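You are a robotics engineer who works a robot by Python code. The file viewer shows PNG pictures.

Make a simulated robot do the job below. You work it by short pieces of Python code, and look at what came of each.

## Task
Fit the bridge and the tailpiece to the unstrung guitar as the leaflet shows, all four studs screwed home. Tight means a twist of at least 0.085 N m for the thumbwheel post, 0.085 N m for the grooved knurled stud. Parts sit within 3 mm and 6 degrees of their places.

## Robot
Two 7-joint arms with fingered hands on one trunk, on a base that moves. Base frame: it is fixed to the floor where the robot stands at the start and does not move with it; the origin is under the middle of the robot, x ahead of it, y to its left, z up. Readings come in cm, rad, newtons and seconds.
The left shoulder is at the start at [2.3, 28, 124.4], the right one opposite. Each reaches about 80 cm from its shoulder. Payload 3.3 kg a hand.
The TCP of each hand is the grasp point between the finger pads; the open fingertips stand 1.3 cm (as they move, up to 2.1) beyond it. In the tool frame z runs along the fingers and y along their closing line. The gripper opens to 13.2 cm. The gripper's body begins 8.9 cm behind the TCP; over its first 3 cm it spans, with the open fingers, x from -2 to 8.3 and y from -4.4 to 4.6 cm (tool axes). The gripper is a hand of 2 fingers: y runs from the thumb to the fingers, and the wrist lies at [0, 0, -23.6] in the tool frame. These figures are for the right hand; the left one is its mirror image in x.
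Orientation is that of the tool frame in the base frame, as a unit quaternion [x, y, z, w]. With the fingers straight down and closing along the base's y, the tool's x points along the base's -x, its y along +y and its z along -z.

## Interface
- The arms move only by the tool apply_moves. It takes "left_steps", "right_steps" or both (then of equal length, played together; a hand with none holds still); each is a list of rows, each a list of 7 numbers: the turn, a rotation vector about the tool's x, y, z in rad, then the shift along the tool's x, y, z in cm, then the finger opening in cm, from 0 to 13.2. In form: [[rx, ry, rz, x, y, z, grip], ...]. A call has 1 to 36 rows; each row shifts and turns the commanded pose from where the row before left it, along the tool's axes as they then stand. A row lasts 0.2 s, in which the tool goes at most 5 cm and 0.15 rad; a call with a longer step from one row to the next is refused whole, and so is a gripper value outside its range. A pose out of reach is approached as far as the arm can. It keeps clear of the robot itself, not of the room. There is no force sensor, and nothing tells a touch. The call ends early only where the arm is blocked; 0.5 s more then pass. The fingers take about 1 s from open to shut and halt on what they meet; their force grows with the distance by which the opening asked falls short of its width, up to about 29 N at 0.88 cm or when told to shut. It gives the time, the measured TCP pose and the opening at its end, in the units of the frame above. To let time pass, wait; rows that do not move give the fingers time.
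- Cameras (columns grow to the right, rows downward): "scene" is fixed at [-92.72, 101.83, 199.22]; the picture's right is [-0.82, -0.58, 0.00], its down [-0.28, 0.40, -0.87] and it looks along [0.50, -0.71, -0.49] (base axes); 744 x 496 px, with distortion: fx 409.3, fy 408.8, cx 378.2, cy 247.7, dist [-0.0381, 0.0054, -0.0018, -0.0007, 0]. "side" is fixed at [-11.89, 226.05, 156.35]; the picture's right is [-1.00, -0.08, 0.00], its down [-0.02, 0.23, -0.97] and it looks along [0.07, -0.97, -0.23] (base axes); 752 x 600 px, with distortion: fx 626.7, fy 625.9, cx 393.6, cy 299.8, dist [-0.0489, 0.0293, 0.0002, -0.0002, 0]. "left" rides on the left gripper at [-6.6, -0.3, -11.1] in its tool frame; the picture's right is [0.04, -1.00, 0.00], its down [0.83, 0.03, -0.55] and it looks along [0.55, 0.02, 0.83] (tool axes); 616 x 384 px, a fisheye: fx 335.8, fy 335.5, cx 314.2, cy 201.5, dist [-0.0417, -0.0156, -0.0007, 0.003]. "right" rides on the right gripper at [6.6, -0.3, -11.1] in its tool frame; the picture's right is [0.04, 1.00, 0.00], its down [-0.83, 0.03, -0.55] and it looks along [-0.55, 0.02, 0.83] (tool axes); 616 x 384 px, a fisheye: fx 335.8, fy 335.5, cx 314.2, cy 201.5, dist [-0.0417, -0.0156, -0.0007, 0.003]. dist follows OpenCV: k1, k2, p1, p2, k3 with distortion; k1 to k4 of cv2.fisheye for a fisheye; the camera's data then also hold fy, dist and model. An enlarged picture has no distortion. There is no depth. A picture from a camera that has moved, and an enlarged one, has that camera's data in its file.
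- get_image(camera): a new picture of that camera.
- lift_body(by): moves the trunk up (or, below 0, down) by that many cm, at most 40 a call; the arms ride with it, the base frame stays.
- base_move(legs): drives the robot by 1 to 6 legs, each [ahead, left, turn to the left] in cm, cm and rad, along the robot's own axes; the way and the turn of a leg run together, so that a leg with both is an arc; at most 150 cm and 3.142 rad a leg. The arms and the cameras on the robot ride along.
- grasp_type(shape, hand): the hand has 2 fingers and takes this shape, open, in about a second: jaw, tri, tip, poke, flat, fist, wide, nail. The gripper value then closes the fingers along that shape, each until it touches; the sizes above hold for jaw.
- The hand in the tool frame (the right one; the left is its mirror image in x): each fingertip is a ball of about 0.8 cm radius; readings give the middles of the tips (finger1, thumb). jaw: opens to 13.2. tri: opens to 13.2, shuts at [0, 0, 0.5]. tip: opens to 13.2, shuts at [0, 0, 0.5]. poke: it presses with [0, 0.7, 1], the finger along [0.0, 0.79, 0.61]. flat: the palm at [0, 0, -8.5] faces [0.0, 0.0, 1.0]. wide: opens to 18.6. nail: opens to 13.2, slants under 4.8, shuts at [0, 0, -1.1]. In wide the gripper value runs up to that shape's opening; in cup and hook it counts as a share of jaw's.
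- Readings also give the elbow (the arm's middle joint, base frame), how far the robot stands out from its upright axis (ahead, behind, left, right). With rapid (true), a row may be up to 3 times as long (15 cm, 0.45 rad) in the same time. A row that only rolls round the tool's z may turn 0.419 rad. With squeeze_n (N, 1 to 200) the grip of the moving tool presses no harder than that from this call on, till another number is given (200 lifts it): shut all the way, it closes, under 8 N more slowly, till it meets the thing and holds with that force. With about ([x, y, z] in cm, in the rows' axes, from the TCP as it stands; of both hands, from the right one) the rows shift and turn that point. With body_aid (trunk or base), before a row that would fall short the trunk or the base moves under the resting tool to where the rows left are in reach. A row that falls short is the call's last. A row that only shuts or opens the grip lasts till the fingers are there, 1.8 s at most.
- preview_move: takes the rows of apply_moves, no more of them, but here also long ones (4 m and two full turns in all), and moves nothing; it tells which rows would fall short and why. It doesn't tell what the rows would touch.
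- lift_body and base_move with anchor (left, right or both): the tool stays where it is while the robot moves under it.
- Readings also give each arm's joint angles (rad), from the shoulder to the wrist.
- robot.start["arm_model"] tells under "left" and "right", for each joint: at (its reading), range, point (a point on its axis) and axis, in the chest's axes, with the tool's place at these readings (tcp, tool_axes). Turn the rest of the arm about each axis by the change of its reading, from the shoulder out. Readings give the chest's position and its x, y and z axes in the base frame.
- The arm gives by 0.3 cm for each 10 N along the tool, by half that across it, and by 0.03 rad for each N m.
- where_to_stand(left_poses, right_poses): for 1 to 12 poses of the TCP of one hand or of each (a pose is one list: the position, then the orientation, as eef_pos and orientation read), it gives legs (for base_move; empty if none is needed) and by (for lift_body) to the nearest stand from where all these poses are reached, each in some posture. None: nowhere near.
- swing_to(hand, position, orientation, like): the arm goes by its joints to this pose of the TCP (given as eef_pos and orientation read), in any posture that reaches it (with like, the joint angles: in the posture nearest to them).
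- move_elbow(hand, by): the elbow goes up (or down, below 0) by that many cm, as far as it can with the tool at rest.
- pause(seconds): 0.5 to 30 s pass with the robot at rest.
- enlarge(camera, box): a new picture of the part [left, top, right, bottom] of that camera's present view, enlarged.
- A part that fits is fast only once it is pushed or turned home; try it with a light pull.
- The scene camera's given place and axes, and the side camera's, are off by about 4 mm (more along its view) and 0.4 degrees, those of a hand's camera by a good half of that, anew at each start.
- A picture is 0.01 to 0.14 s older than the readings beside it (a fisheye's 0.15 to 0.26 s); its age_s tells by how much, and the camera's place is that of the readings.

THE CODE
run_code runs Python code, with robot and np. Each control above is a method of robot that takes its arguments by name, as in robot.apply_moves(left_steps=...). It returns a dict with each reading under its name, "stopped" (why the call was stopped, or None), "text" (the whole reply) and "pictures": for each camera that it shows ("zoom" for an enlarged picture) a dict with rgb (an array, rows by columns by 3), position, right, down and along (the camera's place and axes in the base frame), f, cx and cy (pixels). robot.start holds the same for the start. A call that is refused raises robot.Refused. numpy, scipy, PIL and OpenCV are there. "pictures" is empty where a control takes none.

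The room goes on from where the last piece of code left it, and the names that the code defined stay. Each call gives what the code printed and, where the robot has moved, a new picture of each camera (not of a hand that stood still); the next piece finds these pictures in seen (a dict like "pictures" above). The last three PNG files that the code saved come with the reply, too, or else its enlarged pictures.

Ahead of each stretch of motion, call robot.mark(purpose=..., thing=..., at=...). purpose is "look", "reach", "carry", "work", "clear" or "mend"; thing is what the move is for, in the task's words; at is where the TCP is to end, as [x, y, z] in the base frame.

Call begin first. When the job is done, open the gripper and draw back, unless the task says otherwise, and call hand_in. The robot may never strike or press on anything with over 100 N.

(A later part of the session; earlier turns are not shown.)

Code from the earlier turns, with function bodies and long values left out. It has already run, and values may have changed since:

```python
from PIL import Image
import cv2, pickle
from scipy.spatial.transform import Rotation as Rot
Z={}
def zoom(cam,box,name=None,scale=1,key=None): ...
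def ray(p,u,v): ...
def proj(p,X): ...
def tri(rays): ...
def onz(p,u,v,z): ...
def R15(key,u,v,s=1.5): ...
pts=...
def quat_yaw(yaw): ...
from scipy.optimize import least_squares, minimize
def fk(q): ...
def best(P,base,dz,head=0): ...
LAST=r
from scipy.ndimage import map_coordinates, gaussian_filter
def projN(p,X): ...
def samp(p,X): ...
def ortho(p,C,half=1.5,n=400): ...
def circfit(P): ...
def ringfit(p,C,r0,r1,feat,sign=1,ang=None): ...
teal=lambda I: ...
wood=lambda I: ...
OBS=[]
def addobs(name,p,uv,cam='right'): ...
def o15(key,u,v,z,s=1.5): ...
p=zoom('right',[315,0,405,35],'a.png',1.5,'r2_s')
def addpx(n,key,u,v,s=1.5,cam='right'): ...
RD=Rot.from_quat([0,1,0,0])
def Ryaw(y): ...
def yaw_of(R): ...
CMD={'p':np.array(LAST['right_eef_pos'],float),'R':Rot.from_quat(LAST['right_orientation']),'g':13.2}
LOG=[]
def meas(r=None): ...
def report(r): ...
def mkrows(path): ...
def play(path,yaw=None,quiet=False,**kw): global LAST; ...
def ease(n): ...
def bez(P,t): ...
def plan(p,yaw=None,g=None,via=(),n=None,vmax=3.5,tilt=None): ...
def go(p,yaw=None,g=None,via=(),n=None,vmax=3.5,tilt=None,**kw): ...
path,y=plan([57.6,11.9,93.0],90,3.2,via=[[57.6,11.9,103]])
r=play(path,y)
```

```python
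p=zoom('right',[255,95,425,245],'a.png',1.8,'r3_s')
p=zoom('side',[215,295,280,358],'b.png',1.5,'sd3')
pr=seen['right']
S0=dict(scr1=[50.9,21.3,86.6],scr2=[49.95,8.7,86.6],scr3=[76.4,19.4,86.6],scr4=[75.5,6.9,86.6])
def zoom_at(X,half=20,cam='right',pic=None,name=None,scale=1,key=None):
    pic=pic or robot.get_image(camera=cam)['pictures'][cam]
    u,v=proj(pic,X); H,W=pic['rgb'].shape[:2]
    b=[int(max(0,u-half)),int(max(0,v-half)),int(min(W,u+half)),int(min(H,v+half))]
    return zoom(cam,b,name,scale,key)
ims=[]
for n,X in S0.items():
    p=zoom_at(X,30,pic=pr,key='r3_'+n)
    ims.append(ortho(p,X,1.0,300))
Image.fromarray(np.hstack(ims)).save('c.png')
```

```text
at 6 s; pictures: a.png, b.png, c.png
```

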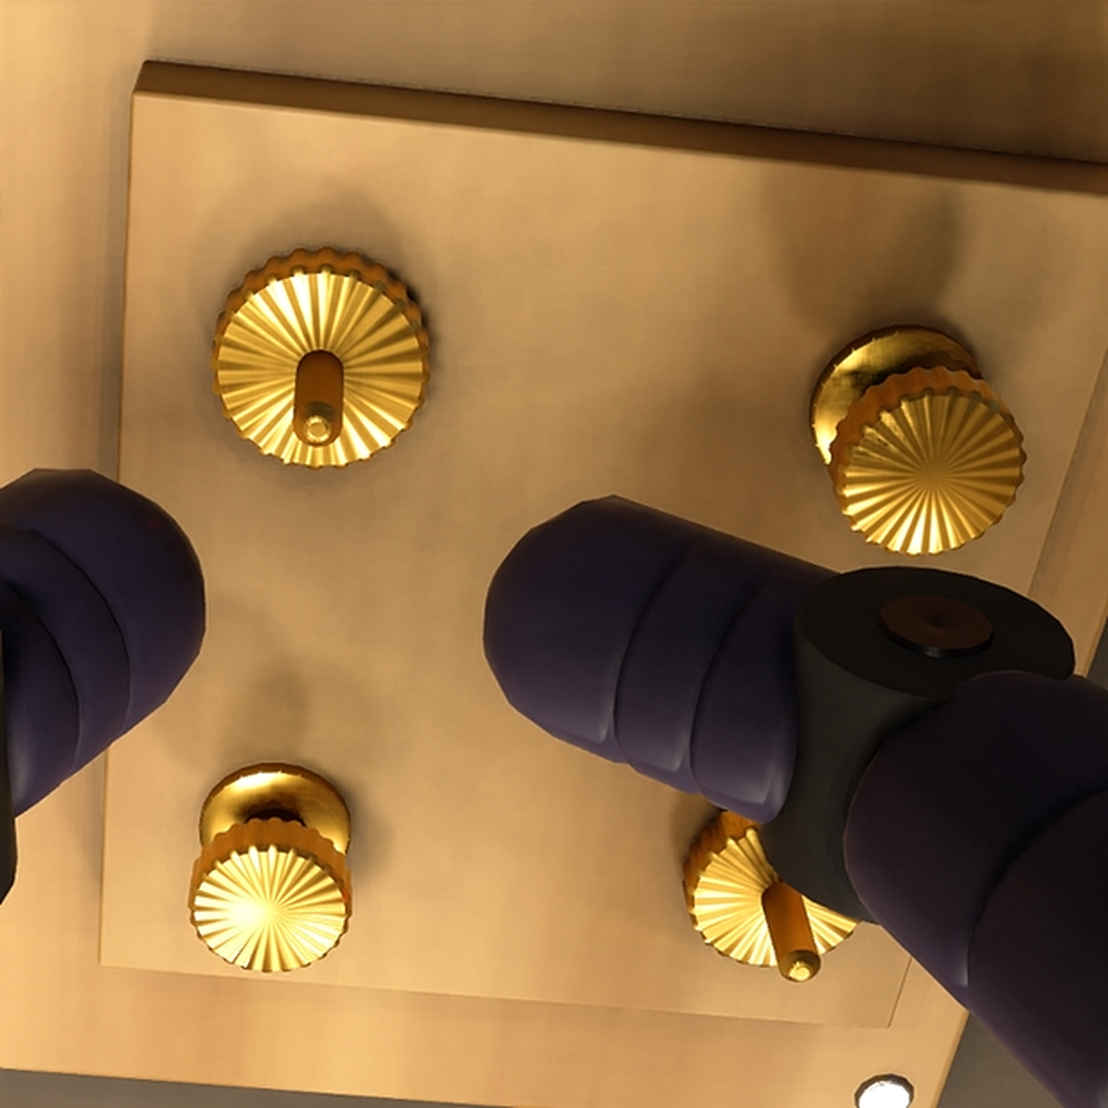

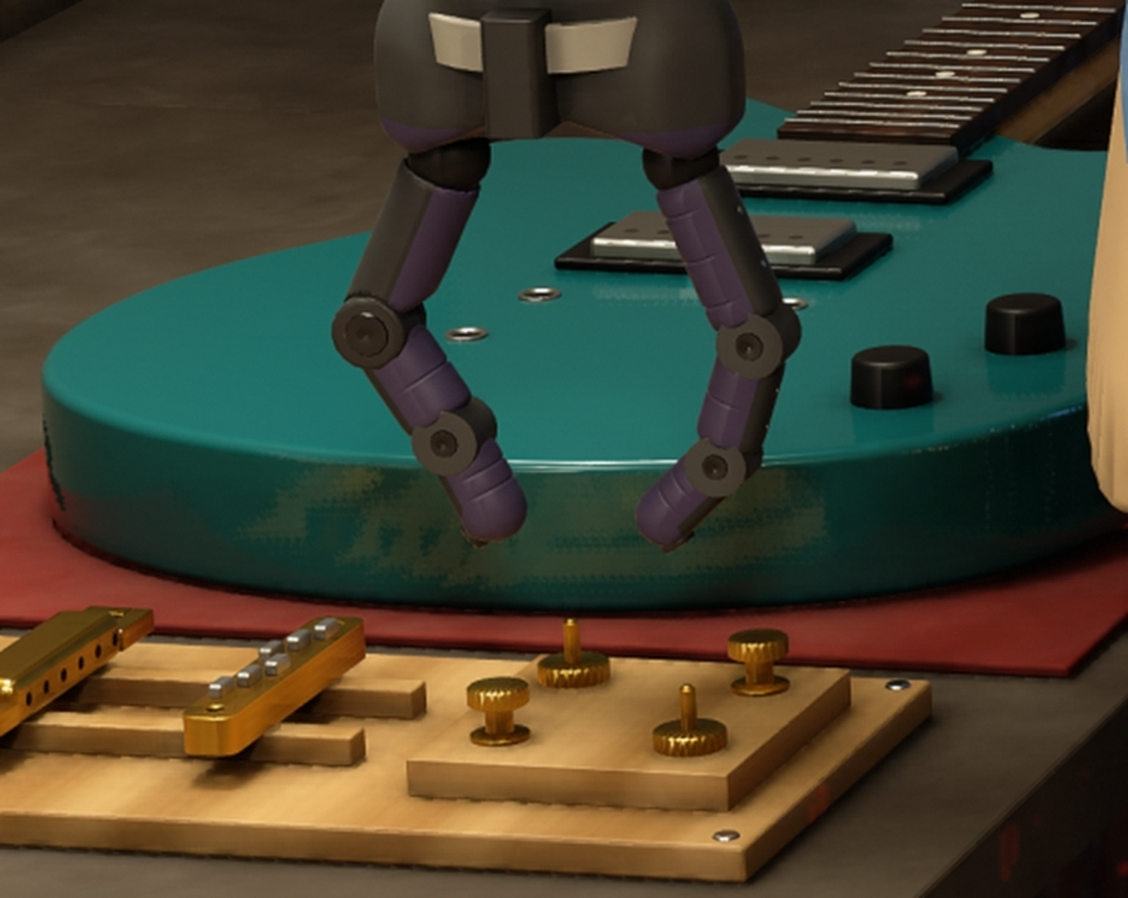

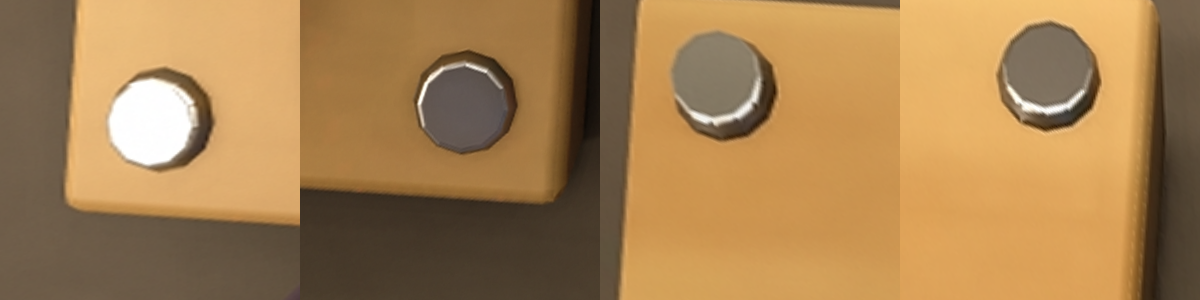

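```python
def opx(C,half,n,u,v):  # ortho pixel -> world
    s=2*half/(n-1); return np.array([C[0]+half-v*s,C[1]+half-u*s,C[2]])
for n,(u,v) in dict(scr1=(153,122),scr2=(165,107),scr3=(116,77),scr4=(149,69)).items():
    addobs(n,Z['r3_'+n],projN(Z['r3_'+n],opx(S0[n],1.0,300,u,v)))
for n,uv in dict(postA_tip=(316,427),postB_tip=(801,970),studA_top=(270,909),studB_top=(932,472),blk_c4=(134,93),blk_c2=(101,965),blk_c1=(889,1027)).items(): addpx(n,'r3_s',*uv,1.8)
addpx('blk_c4','r2_s',27,505); addpx('blk_c2','r2_s',839,594)
addpx('postB_tip','r1',404,196,1); addpx('blk_c1','r1',438,156,1)
for n,uv in dict(postA_tip=(619,422),postB_tip=(322,633),studA_top=(391,414),studB_top=(520,630),blk_c4=(690,329),blk_c2=(300,323),blk_c1=(190,674),scr1=(97,683),scr2=(580,691)).items(): addpx(n,'l2_s',*uv,1.5,'left')
for n,L in pts.items():
    if n.startswith('br_') or n in('blk_c1b',): continue
    for key,u,v in L:
        if key.startswith('sc'): addpx(n,key,u,v,1.5,'scene')
        if key.startswith('sd'): addpx(n,key,u,v,1.5,'side')
def camM(p):
    M=np.array([p['right'],p['down'],p['along']],float).T
    U,_,Vt=np.linalg.svd(M); return U@Vt
CAMS=['right','left','scene','side']
DEL={c:np.zeros(6) for c in CAMS}; LM={}
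def vkey(o): return (o[1],)+tuple(np.round(o[2]['position'],2))+tuple(np.round(o[2]['right'],4))
def BA(verbose=True,sp=0.03,sr=0.0012):
    global VIEW
    names=sorted({o[0] for o in OBS}); names=[n for n in names if len({vkey(o) for o in OBS if o[0]==n})>1]
    obs=[o for o in OBS if o[0] in names]
    views=sorted({vkey(o) for o in obs if o[1]=='right'})
    X0=[LM[n] if n in LM else tri([ray(o[2],*o[3]) for o in obs if o[0]==n])[0] for n in names]
    x0=np.r_[np.concatenate([DEL[c] for c in CAMS]),np.zeros(6*len(views)),np.ravel(X0)]
    ci=np.array([CAMS.index(o[1]) for o in obs]);vi=np.array([views.index(vkey(o)) if o[1]=='right' else -1 for o in obs]);li=np.array([names.index(o[0]) for o in obs])
    Ms=np.array([camM(o[2]) for o in obs]);Ps=np.array([o[2]['position'] for o in obs],float)
    D=np.array([[(o[3][0]-o[2]['cx'])/o[2]['f'],(o[3][1]-o[2]['cy'])/o[2]['f'],1] for o in obs]);D/=np.linalg.norm(D,axis=1)[:,None]
    nv=len(views)
    def res(x,raw=False):
        dl=x[:24].reshape(4,6);vw=np.vstack([x[24:24+6*nv].reshape(-1,6),np.zeros(6)]);X=x[24+6*nv:].reshape(-1,3)
        d=dl[ci]+vw[vi]
        c=np.einsum('nji,nj->ni',Ms,X[li]-Ps)-d[:,:3]
        Dd=Rot.from_rotvec(d[:,3:]).apply(D)
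        e=c-Dd*(c*Dd).sum(1)[:,None]
        if raw: return e
        sg=np.where(ci>=2,0.05,0.008+0.0005*np.linalg.norm(c,axis=1))
        pri=np.r_[dl[:2,:3].ravel()/0.25,dl[:2,3:].ravel()/0.0045,dl[2:,:3].ravel()/0.5,dl[2:,3:].ravel()/0.007,vw[:-1,:3].ravel()/sp,vw[:-1,3:].ravel()/sr]
        return np.r_[(e/sg[:,None]).ravel(),pri]
    s=least_squares(res,x0,loss='soft_l1',f_scale=2,x_scale='jac')
    x=s.x;cov=np.linalg.pinv(s.jac.T@s.jac);sd=np.sqrt(np.diag(cov))
    for i,c in enumerate(CAMS): DEL[c]=x[6*i:6*i+6]
    VIEW={v:x[24+6*i:30+6*i] for i,v in enumerate(views)}
    e=np.linalg.norm(res(x,True),axis=1)
    for i,n in enumerate(names):
        LM[n]=x[24+6*nv+3*i:27+6*nv+3*i].copy()
        if verbose: print(n,LM[n],sd[24+6*nv+3*i:27+6*nv+3*i],'maxres',e[li==i].max().round(3),(li==i).sum())
    print('right',DEL['right'][:3],DEL['right'][3:]*1000,'sd',sd[:3],sd[3:6]*1000,'cost',round(s.cost,1),len(obs))
    if verbose:
        for v in views: print(np.array(v[1:4]),VIEW[v][:3],VIEW[v][3:]*1000)
def fix(p,cam='right',view=True):
    d=DEL[cam].copy()
    k=vkey((None,cam,p))
    if view and k in VIEW: d=d+VIEW[k]
    M=camM(p);q=dict(p);q['position']=np.array(p['position'])+M@d[:3];M=M@Rot.from_rotvec(d[3:]).as_matrix()
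    q['right'],q['down'],q['along']=M.T; return q
BA()
print(DEL)
# nominal mount
for r,pic in [(robot.start,robot.start['pictures']['right']),(LAST,seen['right'])]:
    p,R=meas(r);print(R.inv().apply(pic['position']-p),(R.inv().as_matrix()@camM(pic)).T.round(4).tolist())
```

```text
blk_c1 [51.597 19.359 87.766] [0.05  0.058 0.2  ] maxres 0.049 5
blk_c2 [59.912 18.781 87.749] [0.051 0.057 0.202] maxres 0.032 5
blk_c3 [50.963 10.432 87.702] [0.081 0.102 0.21 ] maxres 0.021 2
blk_c4 [59.276  9.86  87.766] [0.048 0.054 0.207] maxres 0.019 3
h_bf [ 67.016 -15.232  90.638] [0.071 0.073 0.222] maxres 0.021 3
h_bn [ 59.646 -14.698  90.638] [0.064 0.065 0.22 ] maxres 0.026 3
h_tf [ 67.726 -10.783  90.65 ] [0.067 0.068 0.219] maxres 0.013 3
h_tn [ 59.569 -10.189  90.65 ] [0.06  0.06  0.216] maxres 0.024 3
postA_tip [57.752 11.935 89.408] [0.047 0.053 0.201] maxres 0.034 5
postB_tip [53.121 17.292 89.392] [0.049 0.057 0.199] maxres 0.074 5
scr1 [51.119 21.249 86.855] [0.052 0.06  0.2  ] maxres 0.021 5
scr2 [50.199  8.683 86.845] [0.05  0.055 0.204] maxres 0.035 4
scr3 [76.613 19.412 86.858] [0.07  0.069 0.212] maxres 0.03 4
scr4 [75.722  6.849 86.815] [0.07  0.064 0.214] maxres 0.027 5
studA_top [58.107 16.936 89.129] [0.049 0.055 0.2  ] maxres 0.028 5
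studB_top [52.773 12.3   89.123] [0.048 0.056 0.201] maxres 0.05 4
right [ 0.105  0.077 -0.024] [-1.508 -3.346  4.632] sd [0.053 0.123 0.165] [1.844 1.802 1.566] cost 16.4 64
[ 31.73 -14.19 123.98] [-0.01  -0.017  0.025] [ 0.975 -1.742 -0.305]
[ 57.64   5.25 104.09] [ 0.001 -0.004  0.006] [-0.205  0.749  1.085]
[ 58.18   9.39 123.86] [ 0.011  0.023 -0.034] [-0.855  0.481 -0.399]
{'right': array([ 0.105,  0.077, -0.024, -0.002, -0.003,  0.005]), 'left': array([ 0.026,  0.061,  0.087,  0.001, -0.001, -0.001]), 'scene': array([-0.373, -0.039,  0.148,  0.005, -0.002,  0.001]), 'side': array([ 0.036,  0.006,  0.228, -0.001,  0.   , -0.002])}
[  6.752  -0.282 -11.066] [[0.0408, 0.9992, -0.0017], [-0.8316, 0.033, -0.5544], [-0.5539, 0.0241, 0.8322]]
[  6.654  -0.214 -11.14 ] [[0.0402, 0.9992, -0.0002], [-0.8328, 0.0334, -0.5525], [-0.552, 0.0223, 0.8335]]
at 6 s; pictures: none, as the robot has not moved
```

```python
def sphere_outline(pf,C,r,n=60):
    d=C-pf['position'];L=np.linalg.norm(d);d/=L
    a=np.cross(d,[0.3,0.5,0.8]);a/=np.linalg.norm(a);b=np.cross(d,a)
    th=np.linspace(0,2*np.pi,n)
    return C-d*r*r/L+r*np.sqrt(1-r*r/L/L)*(np.cos(th)[:,None]*a+np.sin(th)[:,None]*b)
def circ(C,r,n=60,R=None):
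    th=np.linspace(0,2*np.pi,n);P=r*np.c_[np.cos(th),np.sin(th),0*th]
    if R is not None: P=R.apply(P)
    return np.array(C)+P
def overlay(pf,curves,name,scale=1.8,gamma=1.0,crop=None,dots=True):
    im=(255*(pf['rgb']/255.)**gamma).astype(np.uint8)
    im=cv2.resize(im,None,fx=scale,fy=scale,interpolation=cv2.INTER_CUBIC)
    cols=[(0,255,0),(255,0,0),(0,255,255),(255,0,255),(255,255,255),(0,128,255)]
    for i,c in enumerate(curves):
        uv=(projN(pf,np.atleast_2d(c))+.5)*scale-.5
        for u,v in uv:
            if abs(u)<5000 and abs(v)<5000: cv2.circle(im,(int(u*16),int(v*16)),18 if len(uv)>1 else 40,cols[i%6],-1,cv2.LINE_AA,4)
    if crop: im=im[crop[1]:crop[3],crop[0]:crop[2]]
    if name: Image.fromarray(im).save(name)
    return im
p,R=meas();tips=p+R.apply(LAST['right_fingertips'])
pf=fix(Z['r3_s']);overlay(pf,[sphere_outline(pf,t,0.8) for t in tips],'a.png',1.8,0.6)
zoom('side',[232,322,264,350],key='sd3b')
pf=fix(Z['sd3b'],'side');overlay(pf,[sphere_outline(pf,t,0.8,30) for t in tips]+[LM['postA_tip'],circ(LM['postA_tip']-[0,0,1.12],0.95,30),circ(LM['postA_tip']-[0,0,1.65],0.95,30)],'b.png',1.6,0.7)
print(robot.get_image(camera='right')['text'])
```

```text
taken
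at 6 s; pictures: a.png, b.png
```

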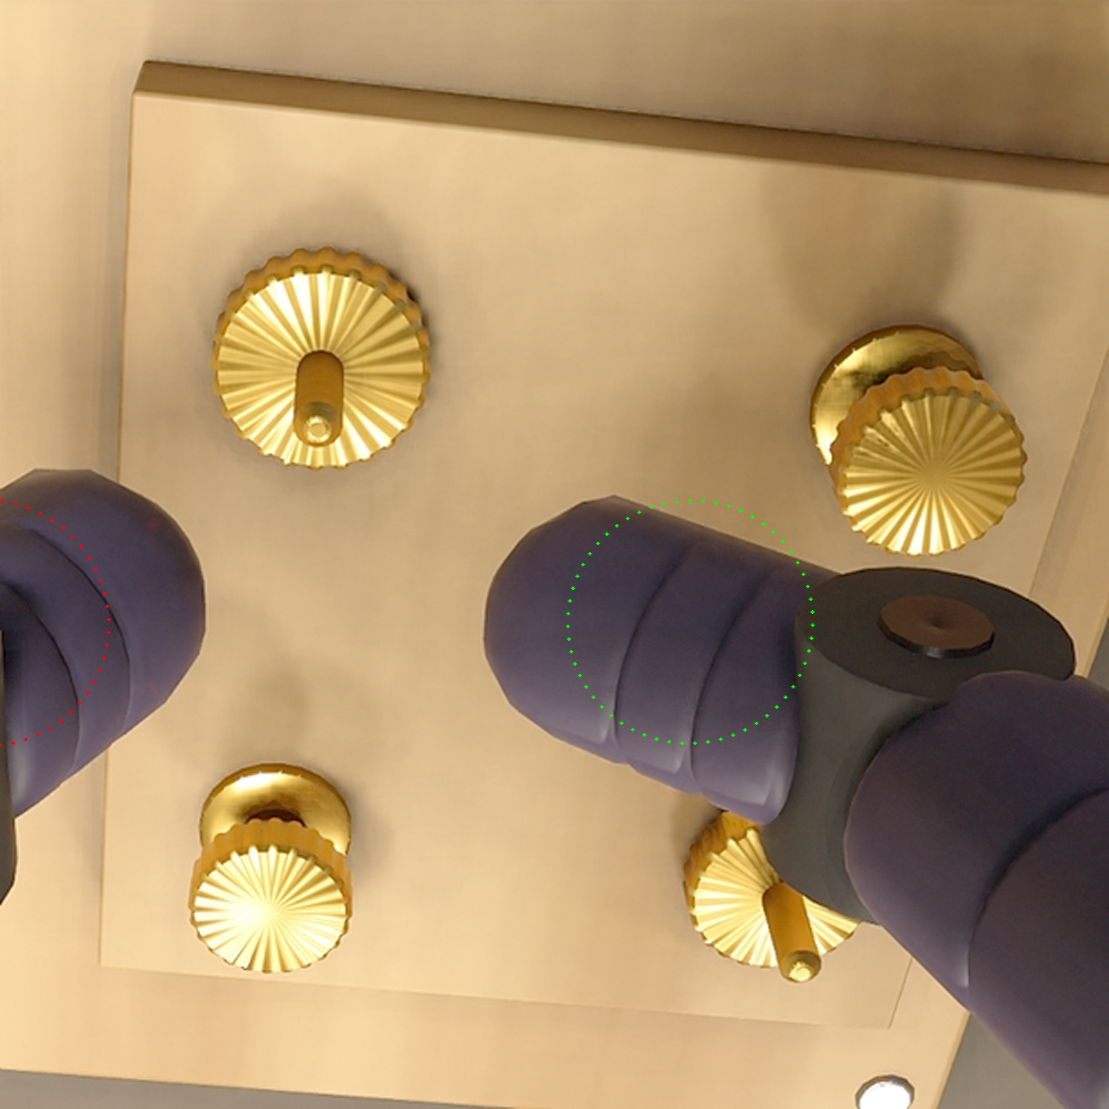

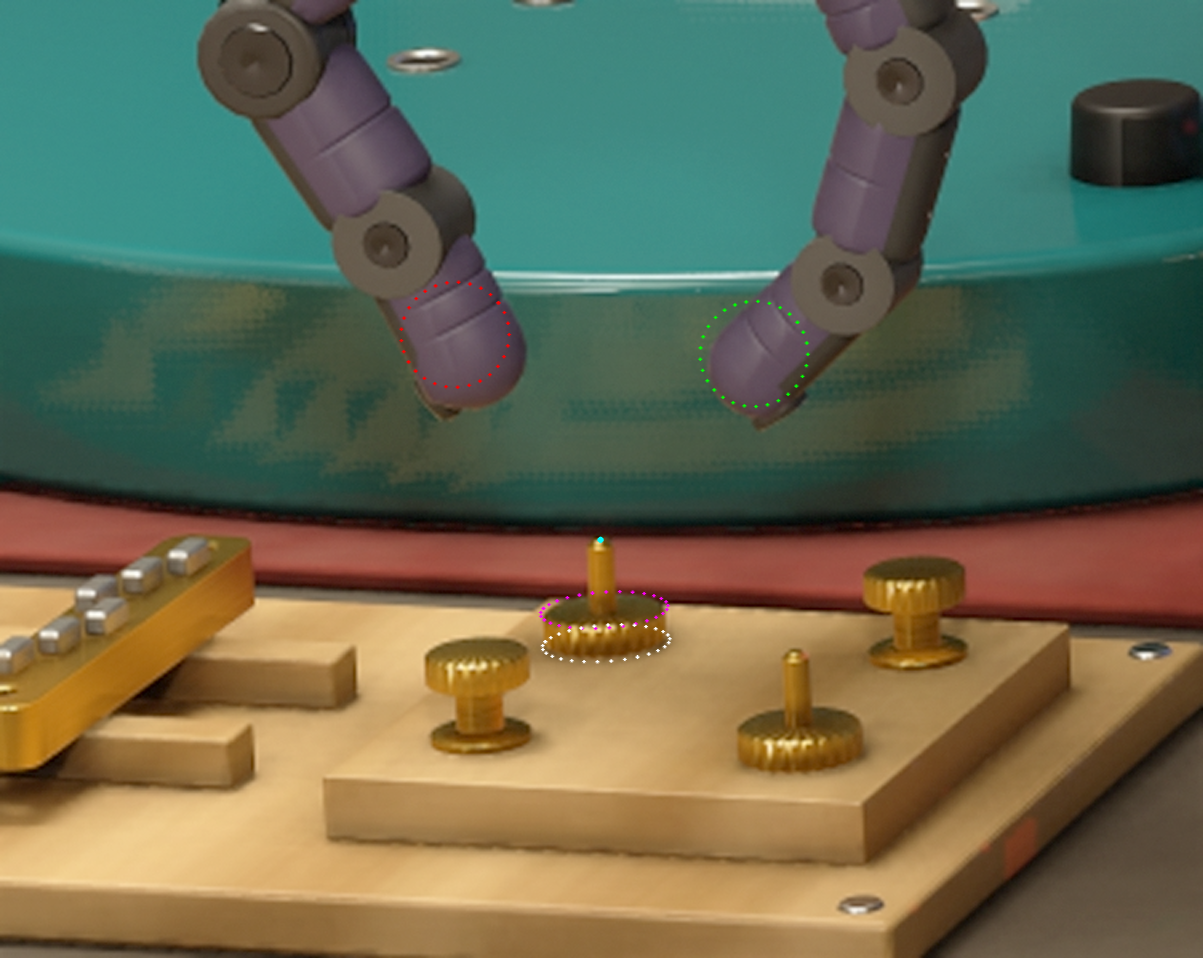

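```python
r=robot.pause(seconds=0.5);LAST=r;report(r)
zoom('right',[255,95,425,245],key='r4_s')
print({a:b for a,b in Z['r4_s'].items() if a!='rgb'},Z['r3_s']['position'])
p,R=meas();tips=p+R.apply(LAST['right_fingertips'])
pf=fix(Z['r4_s']);overlay(pf,[sphere_outline(pf,t,0.8) for t in tips]+[LM[n] for n in ['postA_tip','postB_tip','studA_top','studB_top']],'a.png',1.8,0.6)
zoom('side',[232,322,264,350],key='sd4b')
pf=fix(Z['sd4b'],'side');overlay(pf,[sphere_outline(pf,t,0.8,30) for t in tips]+[LM['postA_tip'],circ(LM['postA_tip']-[0,0,1.12],0.95,30),circ(LM['postA_tip']-[0,0,1.65],0.95,30)],'b.png',1.6,0.7)
```

```text
t 6.6 pos [57.35 11.95 93.1 ] err [-0.25  0.05  0.1 ] rot err(mrad,base) [1.414 1.414 0.   ] yaw 90 open 3.15 tips [[0.02, 2.19, 0.55], [0.04, -2.5, 0.35]] q [2.039, 0.087, -2.176, 2.044, -0.88, 0.168, 0.29] stopped None
{'position': array([ 57.64,   5.34, 103.93]), 'right': array([-0.999, -0.04 ,  0.002]), 'down': array([-0.032,  0.832,  0.554]), 'along': array([-0.023,  0.554, -0.832]), 'f': 1130.2, 'cx': 209.8, 'cy': 426.0, 'age_s': 0.237} [ 57.64   5.25 104.09]
at 7 s; pictures: scene, side, a.png, b.png
```

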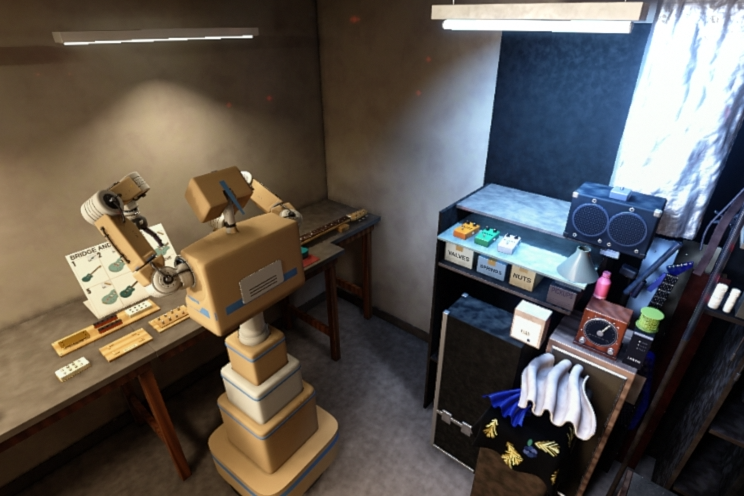

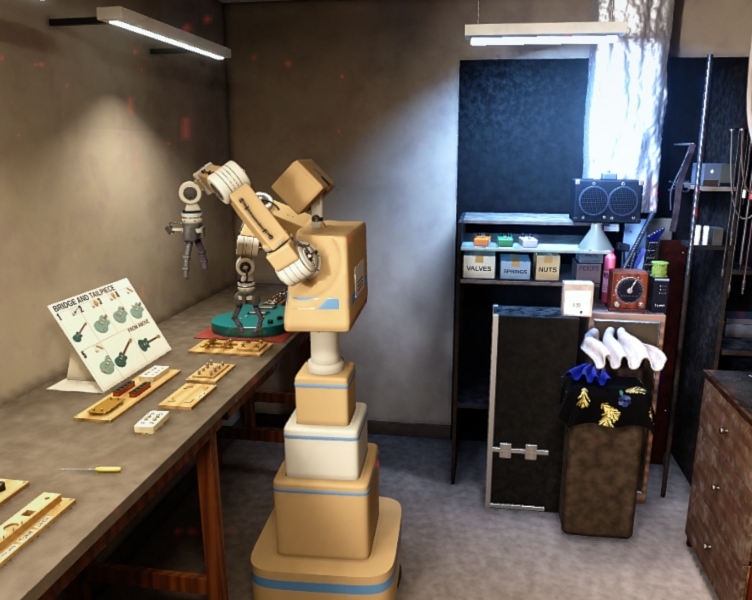

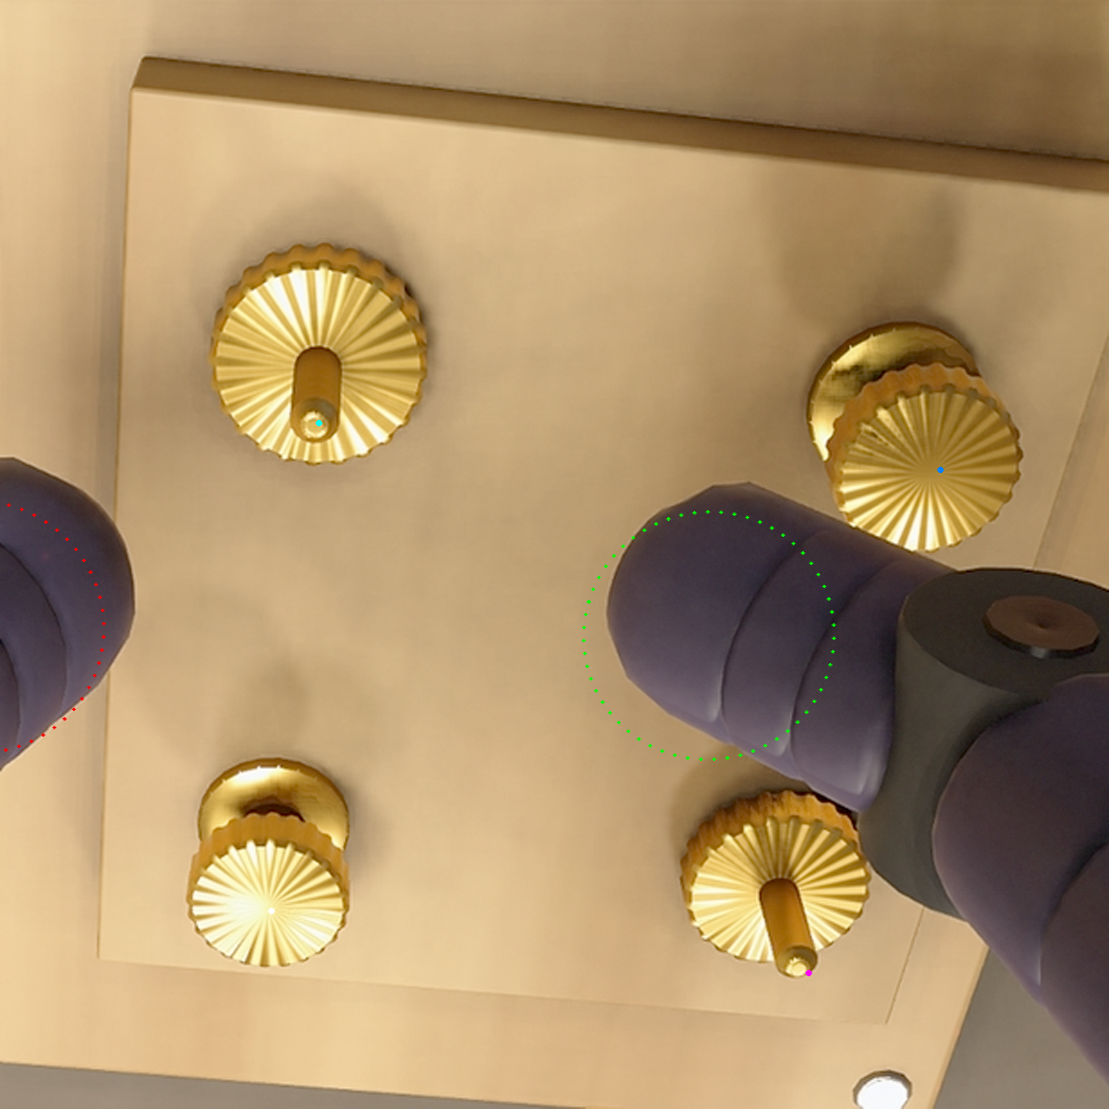

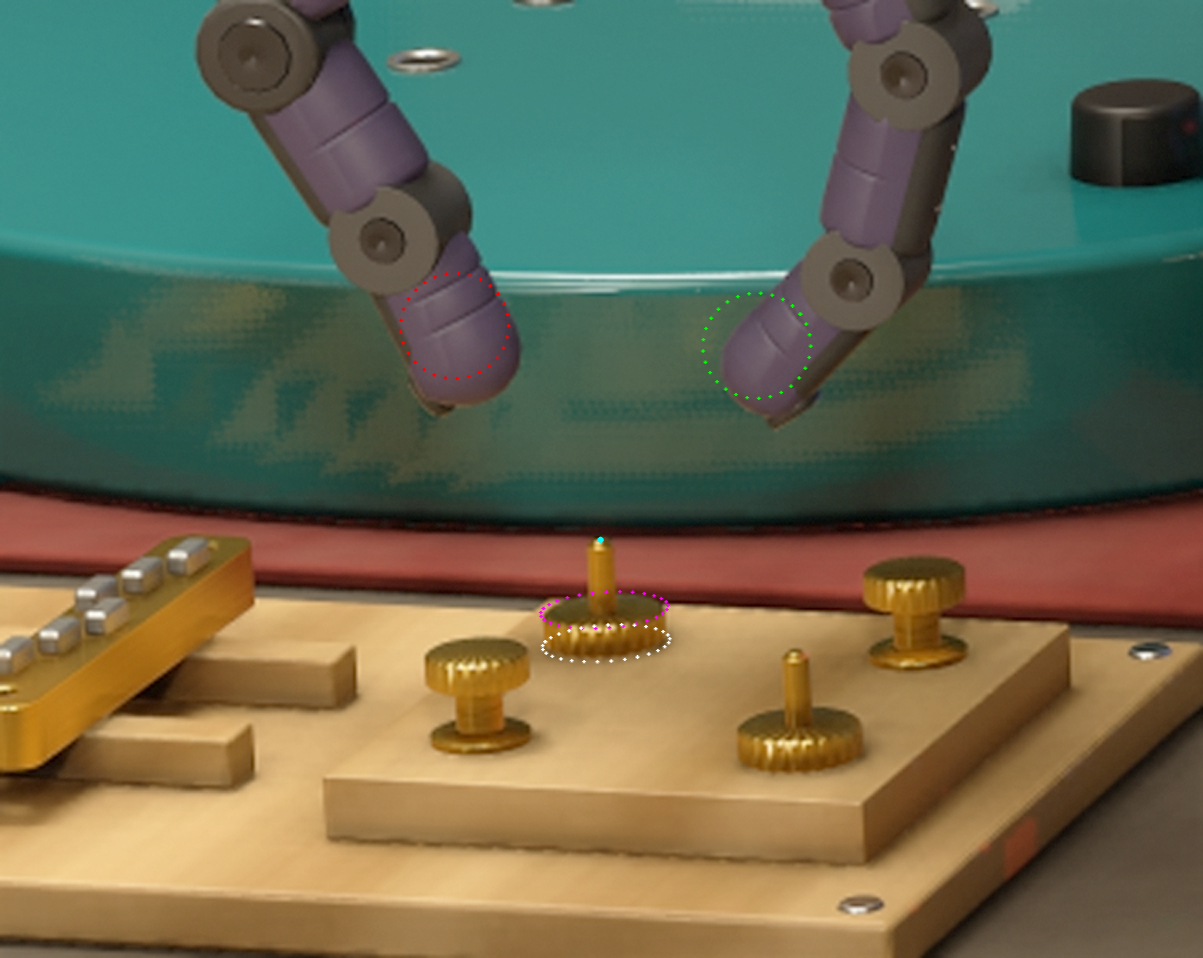

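```python
TN=np.array([6.62,-0.28,-11.1])
MN=camM(dict(right=[0.0405,0.9992,-0.001],down=[-0.832,0.0335,-0.5535],along=[-0.553,0.0232,0.833]))
MOUNT=np.zeros(6)
VINFO={}  # vkey -> dict(eef=,cmd=,cmdR=)
TOOLPT={} # name -> (vkey, tool xyz, sigma)
BIAS=np.zeros(6)
def regview(p,r=None,cmd=True):
    k=vkey((None,'right',p)); r=r or LAST
    VINFO[k]=dict(eef=np.array(r['right_eef_pos'],float),cmd=CMD['p'].copy() if cmd else None,cmdR=CMD['R'] if cmd else None)
    return k
def tool_of_pic(p):
    R=camM(p)@MN.T; return np.array(p['position'],float)-R@TN,R
def mount():
    return TN+MOUNT[:3], Rot.from_rotvec(MOUNT[3:]).as_matrix()@MN
POSE={}
def BA(verbose=True,show=None):
    global MOUNT,BIAS
    names=sorted({o[0] for o in OBS}); names=[n for n in names if len({vkey(o) for o in OBS if o[0]==n})>1 or n in TOOLPT]
    obs=[o for o in OBS if o[0] in names]
    vp={}
    for o in obs:
        if o[1]=='right': vp.setdefault(vkey(o),o[2])
    views=list(vp); nv=len(views)
    P0=np.array([tool_of_pic(vp[v])[0] for v in views]);R0=np.array([tool_of_pic(vp[v])[1] for v in views])
    def init(n):
        if n in LM: return LM[n]
        if n in TOOLPT:
            i=views.index(TOOLPT[n][0]); return P0[i]+R0[i]@TOOLPT[n][1]
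        return tri([ray(o[2],*o[3]) for o in obs if o[0]==n])[0]
    x0=np.r_[MOUNT,np.concatenate([DEL[c] for c in CAMS[1:]]),BIAS,np.zeros(6*nv),np.ravel([init(n) for n in names])]
    ci=np.array([CAMS.index(o[1]) for o in obs]);vi=np.array([views.index(vkey(o)) if o[1]=='right' else 0 for o in obs]);li=np.array([names.index(o[0]) for o in obs])
    Ms=np.array([camM(o[2]) for o in obs]);Ps=np.array([o[2]['position'] for o in obs],float)
    D=np.array([[(o[3][0]-o[2]['cx'])/o[2]['f'],(o[3][1]-o[2]['cy'])/o[2]['f'],1] for o in obs]);D/=np.linalg.norm(D,axis=1)[:,None]
    isr=ci==0; soft=np.array([0.025 if o[0] in TOOLPT else 0 for o in obs])
    ie=[i for i,v in enumerate(views) if v in VINFO];E=np.array([VINFO[views[i]]['eef'] for i in ie]).reshape(-1,3)
    ic=[i for i in ie if VINFO[views[i]]['cmd'] is not None];Cp=np.array([VINFO[views[i]]['cmd'] for i in ic]).reshape(-1,3)
    Cr=np.array([(Rot.from_matrix(R0[i])*VINFO[views[i]]['cmdR'].inv()).as_rotvec() for i in ic]).reshape(-1,3)
    tp=[(names.index(n),views.index(v[0]),np.array(v[1],float),np.array(v[2],float)) for n,v in TOOLPT.items() if n in names]
    def res(x,raw=False):
        dl=x[:24].reshape(4,6);b=x[24:30];vw=x[30:30+6*nv].reshape(-1,6);X=x[30+6*nv:].reshape(-1,3)
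        Pv=P0+vw[:,:3];Rv=Rot.from_rotvec(vw[:,3:]).as_matrix()@R0
        tm=TN+dl[0,:3];Mm=Rot.from_rotvec(dl[0,3:]).as_matrix()@MN
        Pc=Ps+np.einsum('nij,nj->ni',Ms,dl[ci,:3]);Mc=Ms@Rot.from_rotvec(dl[:,3:]).as_matrix()[ci]
        Pc[isr]=(Pv+Rv@tm)[vi[isr]];Mc[isr]=(Rv@Mm)[vi[isr]]
        c=np.einsum('nji,nj->ni',Mc,X[li]-Pc);e=c-D*(c*D).sum(1)[:,None]
        if raw: return e,Pv,Rv
        sg=np.where(ci>=2,0.04,0.006+0.0005*np.linalg.norm(c,axis=1))+soft
        pri=[dl[:2,:3].ravel()/0.25,dl[:2,3:].ravel()/0.0045,dl[2:,:3].ravel()/0.5,dl[2:,3:].ravel()/0.007,vw[:,:3].ravel()/0.07,vw[:,3:].ravel()/0.002,b[:3]/0.15,b[3:]/0.003,
             (Pv[ie]-E).ravel()/0.07,(Pv[ic]-Cp-b[:3]).ravel()/0.07,(vw[ic,3:]+Cr-b[3:]).ravel()/0.003]
        for l,v,t,s in tp: pri.append((Rv[v].T@(X[l]-Pv[v])-t)/s)
        return np.r_[(e/sg[:,None]).ravel(),np.concatenate(pri)]
    s=least_squares(res,x0,loss='soft_l1',f_scale=2,x_scale='jac')
    x=s.x;sd=np.sqrt(np.diag(np.linalg.pinv(s.jac.T@s.jac)))
    MOUNT=x[:6].copy();BIAS=x[24:30].copy()
    for i,c in enumerate(CAMS):
        if i: DEL[c]=x[6*i:6*i+6].copy()
    e,Pv,Rv=res(x,True);e=np.linalg.norm(e,axis=1)
    for i,v in enumerate(views): POSE[v]=(Pv[i].copy(),Rv[i].copy())
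    for i,n in enumerate(names):
        j=30+6*nv+3*i;LM[n]=x[j:j+3].copy()
        if verbose and (show is None or n in show): print(n,LM[n],sd[j:j+3],'maxres',e[li==i].max().round(3),(li==i).sum())
    print('mount',MOUNT[:3],MOUNT[3:]*1000,'sd',sd[:3],sd[3:6]*1000,'bias',BIAS[:3],BIAS[3:]*1000,'cost',round(s.cost,1),len(obs))
    for i in ic[-4:]: print(' view',Pv[i],'-cmd',Pv[i]-VINFO[views[i]]['cmd'],(Rot.from_matrix(Rv[i])*VINFO[views[i]]['cmdR'].inv()).as_rotvec()*1000)
def withpose(p,P,R):
    tm,Mm=mount();q=dict(p);q['position']=P+R@tm;q['right'],q['down'],q['along']=(R@Mm).T;return q
def fix(p,cam='right'):
    if cam!='right':
        d=DEL[cam];M=camM(p);q=dict(p);q['position']=np.array(p['position'])+M@d[:3];q['right'],q['down'],q['along']=(M@Rot.from_rotvec(d[3:]).as_matrix()).T;return q
    k=vkey((None,cam,p))
    if k in POSE: return withpose(p,*POSE[k])
    return withpose(p,*tool_of_pic(p))
def intool(p): return withpose(p,np.zeros(3),np.eye(3))
k3=regview(Z['r3_s'],LOG[0]);k4=regview(Z['r4_s']);regview(Z['r0'],robot.start,False)
for n,uv in dict(postA_tip=(313,423),postB_tip=(797,966),studA_top=(267,904),studB_top=(929,469),blk_c4=(132,89),blk_c2=(98,959),blk_c1=(886,1023)).items(): addpx(n,'r4_s',*uv,1.8)
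addpx('tipF4','r4_s',731,606,1.8);addpx('tipT4','r4_s',-2,592,1.8)
addpx('tipF4','sd4b',774,364,1.6,'side');addpx('tipT4','sd4b',463,346,1.6,'side')
TOOLPT['tipF4']=(k4,[0.02,2.19,0.55],[0.02,0.07,0.05]);TOOLPT['tipT4']=(k4,[0.01,-2.47,0.35],[0.02,0.07,0.05])
BA()
P,R=POSE[k4]
for n in ['tipF4','tipT4','postA_tip']: print(n,R.T@(LM[n]-P))
pf=fix(Z['r4_s']);overlay(pf,[sphere_outline(pf,LM['tipF4'],0.8),sphere_outline(pf,LM['tipT4'],0.88),circ(LM['postA_tip']-[0,0,1.1],0.95),circ(LM['postA_tip']-[0,0,1.6],0.95)],'a.png',1.8,0.6);
```

```text
blk_c1 [51.669 19.389 87.955] [0.051 0.048 0.071] maxres 0.047 6
blk_c2 [59.983 18.822 87.938] [0.052 0.048 0.072] maxres 0.03 6
blk_c3 [51.039 10.47  87.904] [0.072 0.083 0.083] maxres 0.02 2
blk_c4 [59.349  9.901 87.967] [0.05  0.045 0.082] maxres 0.025 4
h_bf [ 67.121 -15.223  90.85 ] [0.073 0.069 0.09 ] maxres 0.02 3
h_bn [ 59.741 -14.694  90.849] [0.065 0.062 0.087] maxres 0.02 3
h_tf [ 67.829 -10.771  90.857] [0.069 0.064 0.087] maxres 0.008 3
h_tn [ 59.66  -10.184  90.858] [0.061 0.056 0.083] maxres 0.017 3
postA_tip [57.829 11.975 89.603] [0.049 0.044 0.07 ] maxres 0.031 6
postB_tip [53.203 17.324 89.585] [0.05  0.047 0.07 ] maxres 0.081 6
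scr1 [51.191 21.281 87.045] [0.053 0.051 0.071] maxres 0.019 5
scr2 [50.28   8.715 87.042] [0.051 0.046 0.073] maxres 0.034 4
scr3 [76.706 19.475 87.043] [0.069 0.061 0.084] maxres 0.02 4
scr4 [75.824  6.895 87.003] [0.07  0.057 0.083] maxres 0.023 5
studA_top [58.18  16.973 89.32 ] [0.05  0.046 0.07 ] maxres 0.03 6
studB_top [52.848 12.333 89.325] [0.049 0.045 0.071] maxres 0.06 5
tipF4 [55.002 11.906 92.46 ] [0.058 0.039 0.06 ] maxres 0.034 2
tipT4 [59.825 11.909 92.626] [0.053 0.039 0.061] maxres 0.016 2
mount [-0.048  0.057 -0.266] [ 0.064 -2.149  4.635] sd [0.046 0.051 0.062] [1.643 1.804 1.788] bias [-0.215  0.011 -0.013] [ 0.403  0.744 -0.614] cost 26.4 75
 view [57.379 11.903 92.972] -cmd [-0.221  0.003 -0.028] [-0.136  1.599 -1.439]
 view [57.352 11.923 93.   ] -cmd [-0.248  0.023 -0.   ] [ 1.352  0.636 -0.407]
tipF4 [0.018 2.349 0.541]
tipT4 [ 0.013 -2.474  0.372]
postA_tip [-0.048 -0.48   3.396]
at 7 s; pictures: a.png
```

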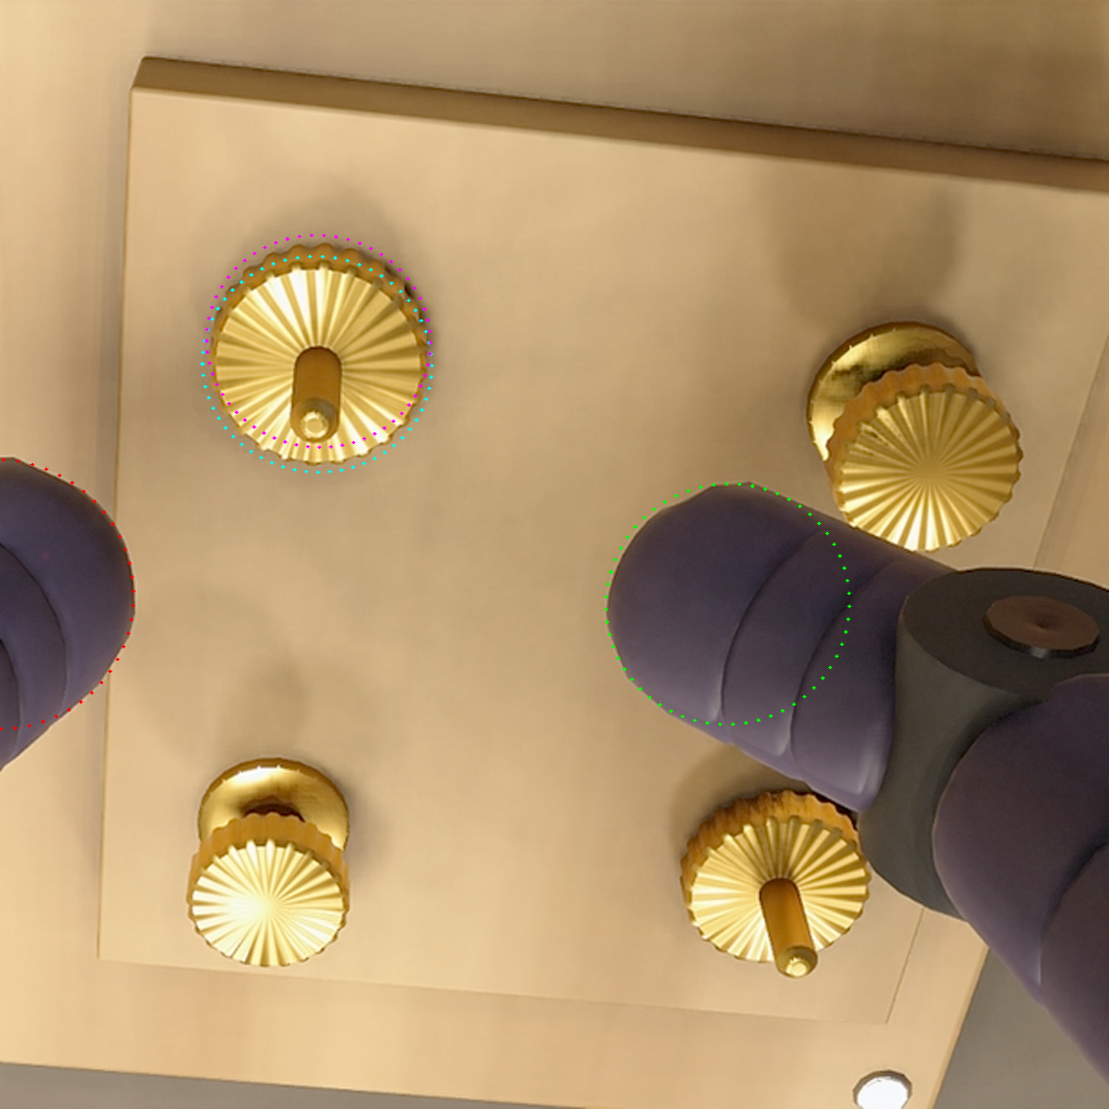

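```python
def settle(s=0.5,quiet=False):
    global LAST
    r=robot.pause(seconds=s);LAST=r
    if not quiet: report(r)
    return r
A=LM['postA_tip']
robot.mark(purpose="reach",thing="thumbwheel post",at=[57.83,11.97,87.9])
r=robot.grasp_type(shape='nail',hand='right');LAST=r;report(r)
CMD['g']=r['right_opening']
tgt=np.array([A[0]+0.23,A[1]-0.02,91.6])
path,y=plan(tgt,n=5)
path=[(p,R,3.0) for p,R,g in path]
play(path,y,quiet=True);settle(0.6)
zoom('right',[235,95,385,245],'a.png',1.6,key='r5_s')
zoom('side',[228,318,268,352],'b.png',1.6,key='sd5');
```

```text
t 7.5 pos [57.35 11.95 93.09] err [-0.25  0.05  0.09] rot err(mrad,base) [1.414 1.414 0.   ] yaw 90 open 12.48 tips [[0.0, 7.25, 0.62], [-0.11, -7.4, 0.52]] q [2.039, 0.087, -2.176, 2.044, -0.88, 0.168, 0.29] stopped None
t 10.5 pos [57.91 12.13 91.6 ] err [-0.149  0.175  0.   ] rot err(mrad,base) [1.414 1.414 0.   ] yaw 90 open 3.07 tips [[-0.06, 2.26, -1.07], [0.0, -2.31, -1.08]] q [2.002, 0.072, -2.196, 2.004, -0.874, 0.148, 0.267] stopped None
at 10 s; pictures: scene, right, side, a.png, b.png
```

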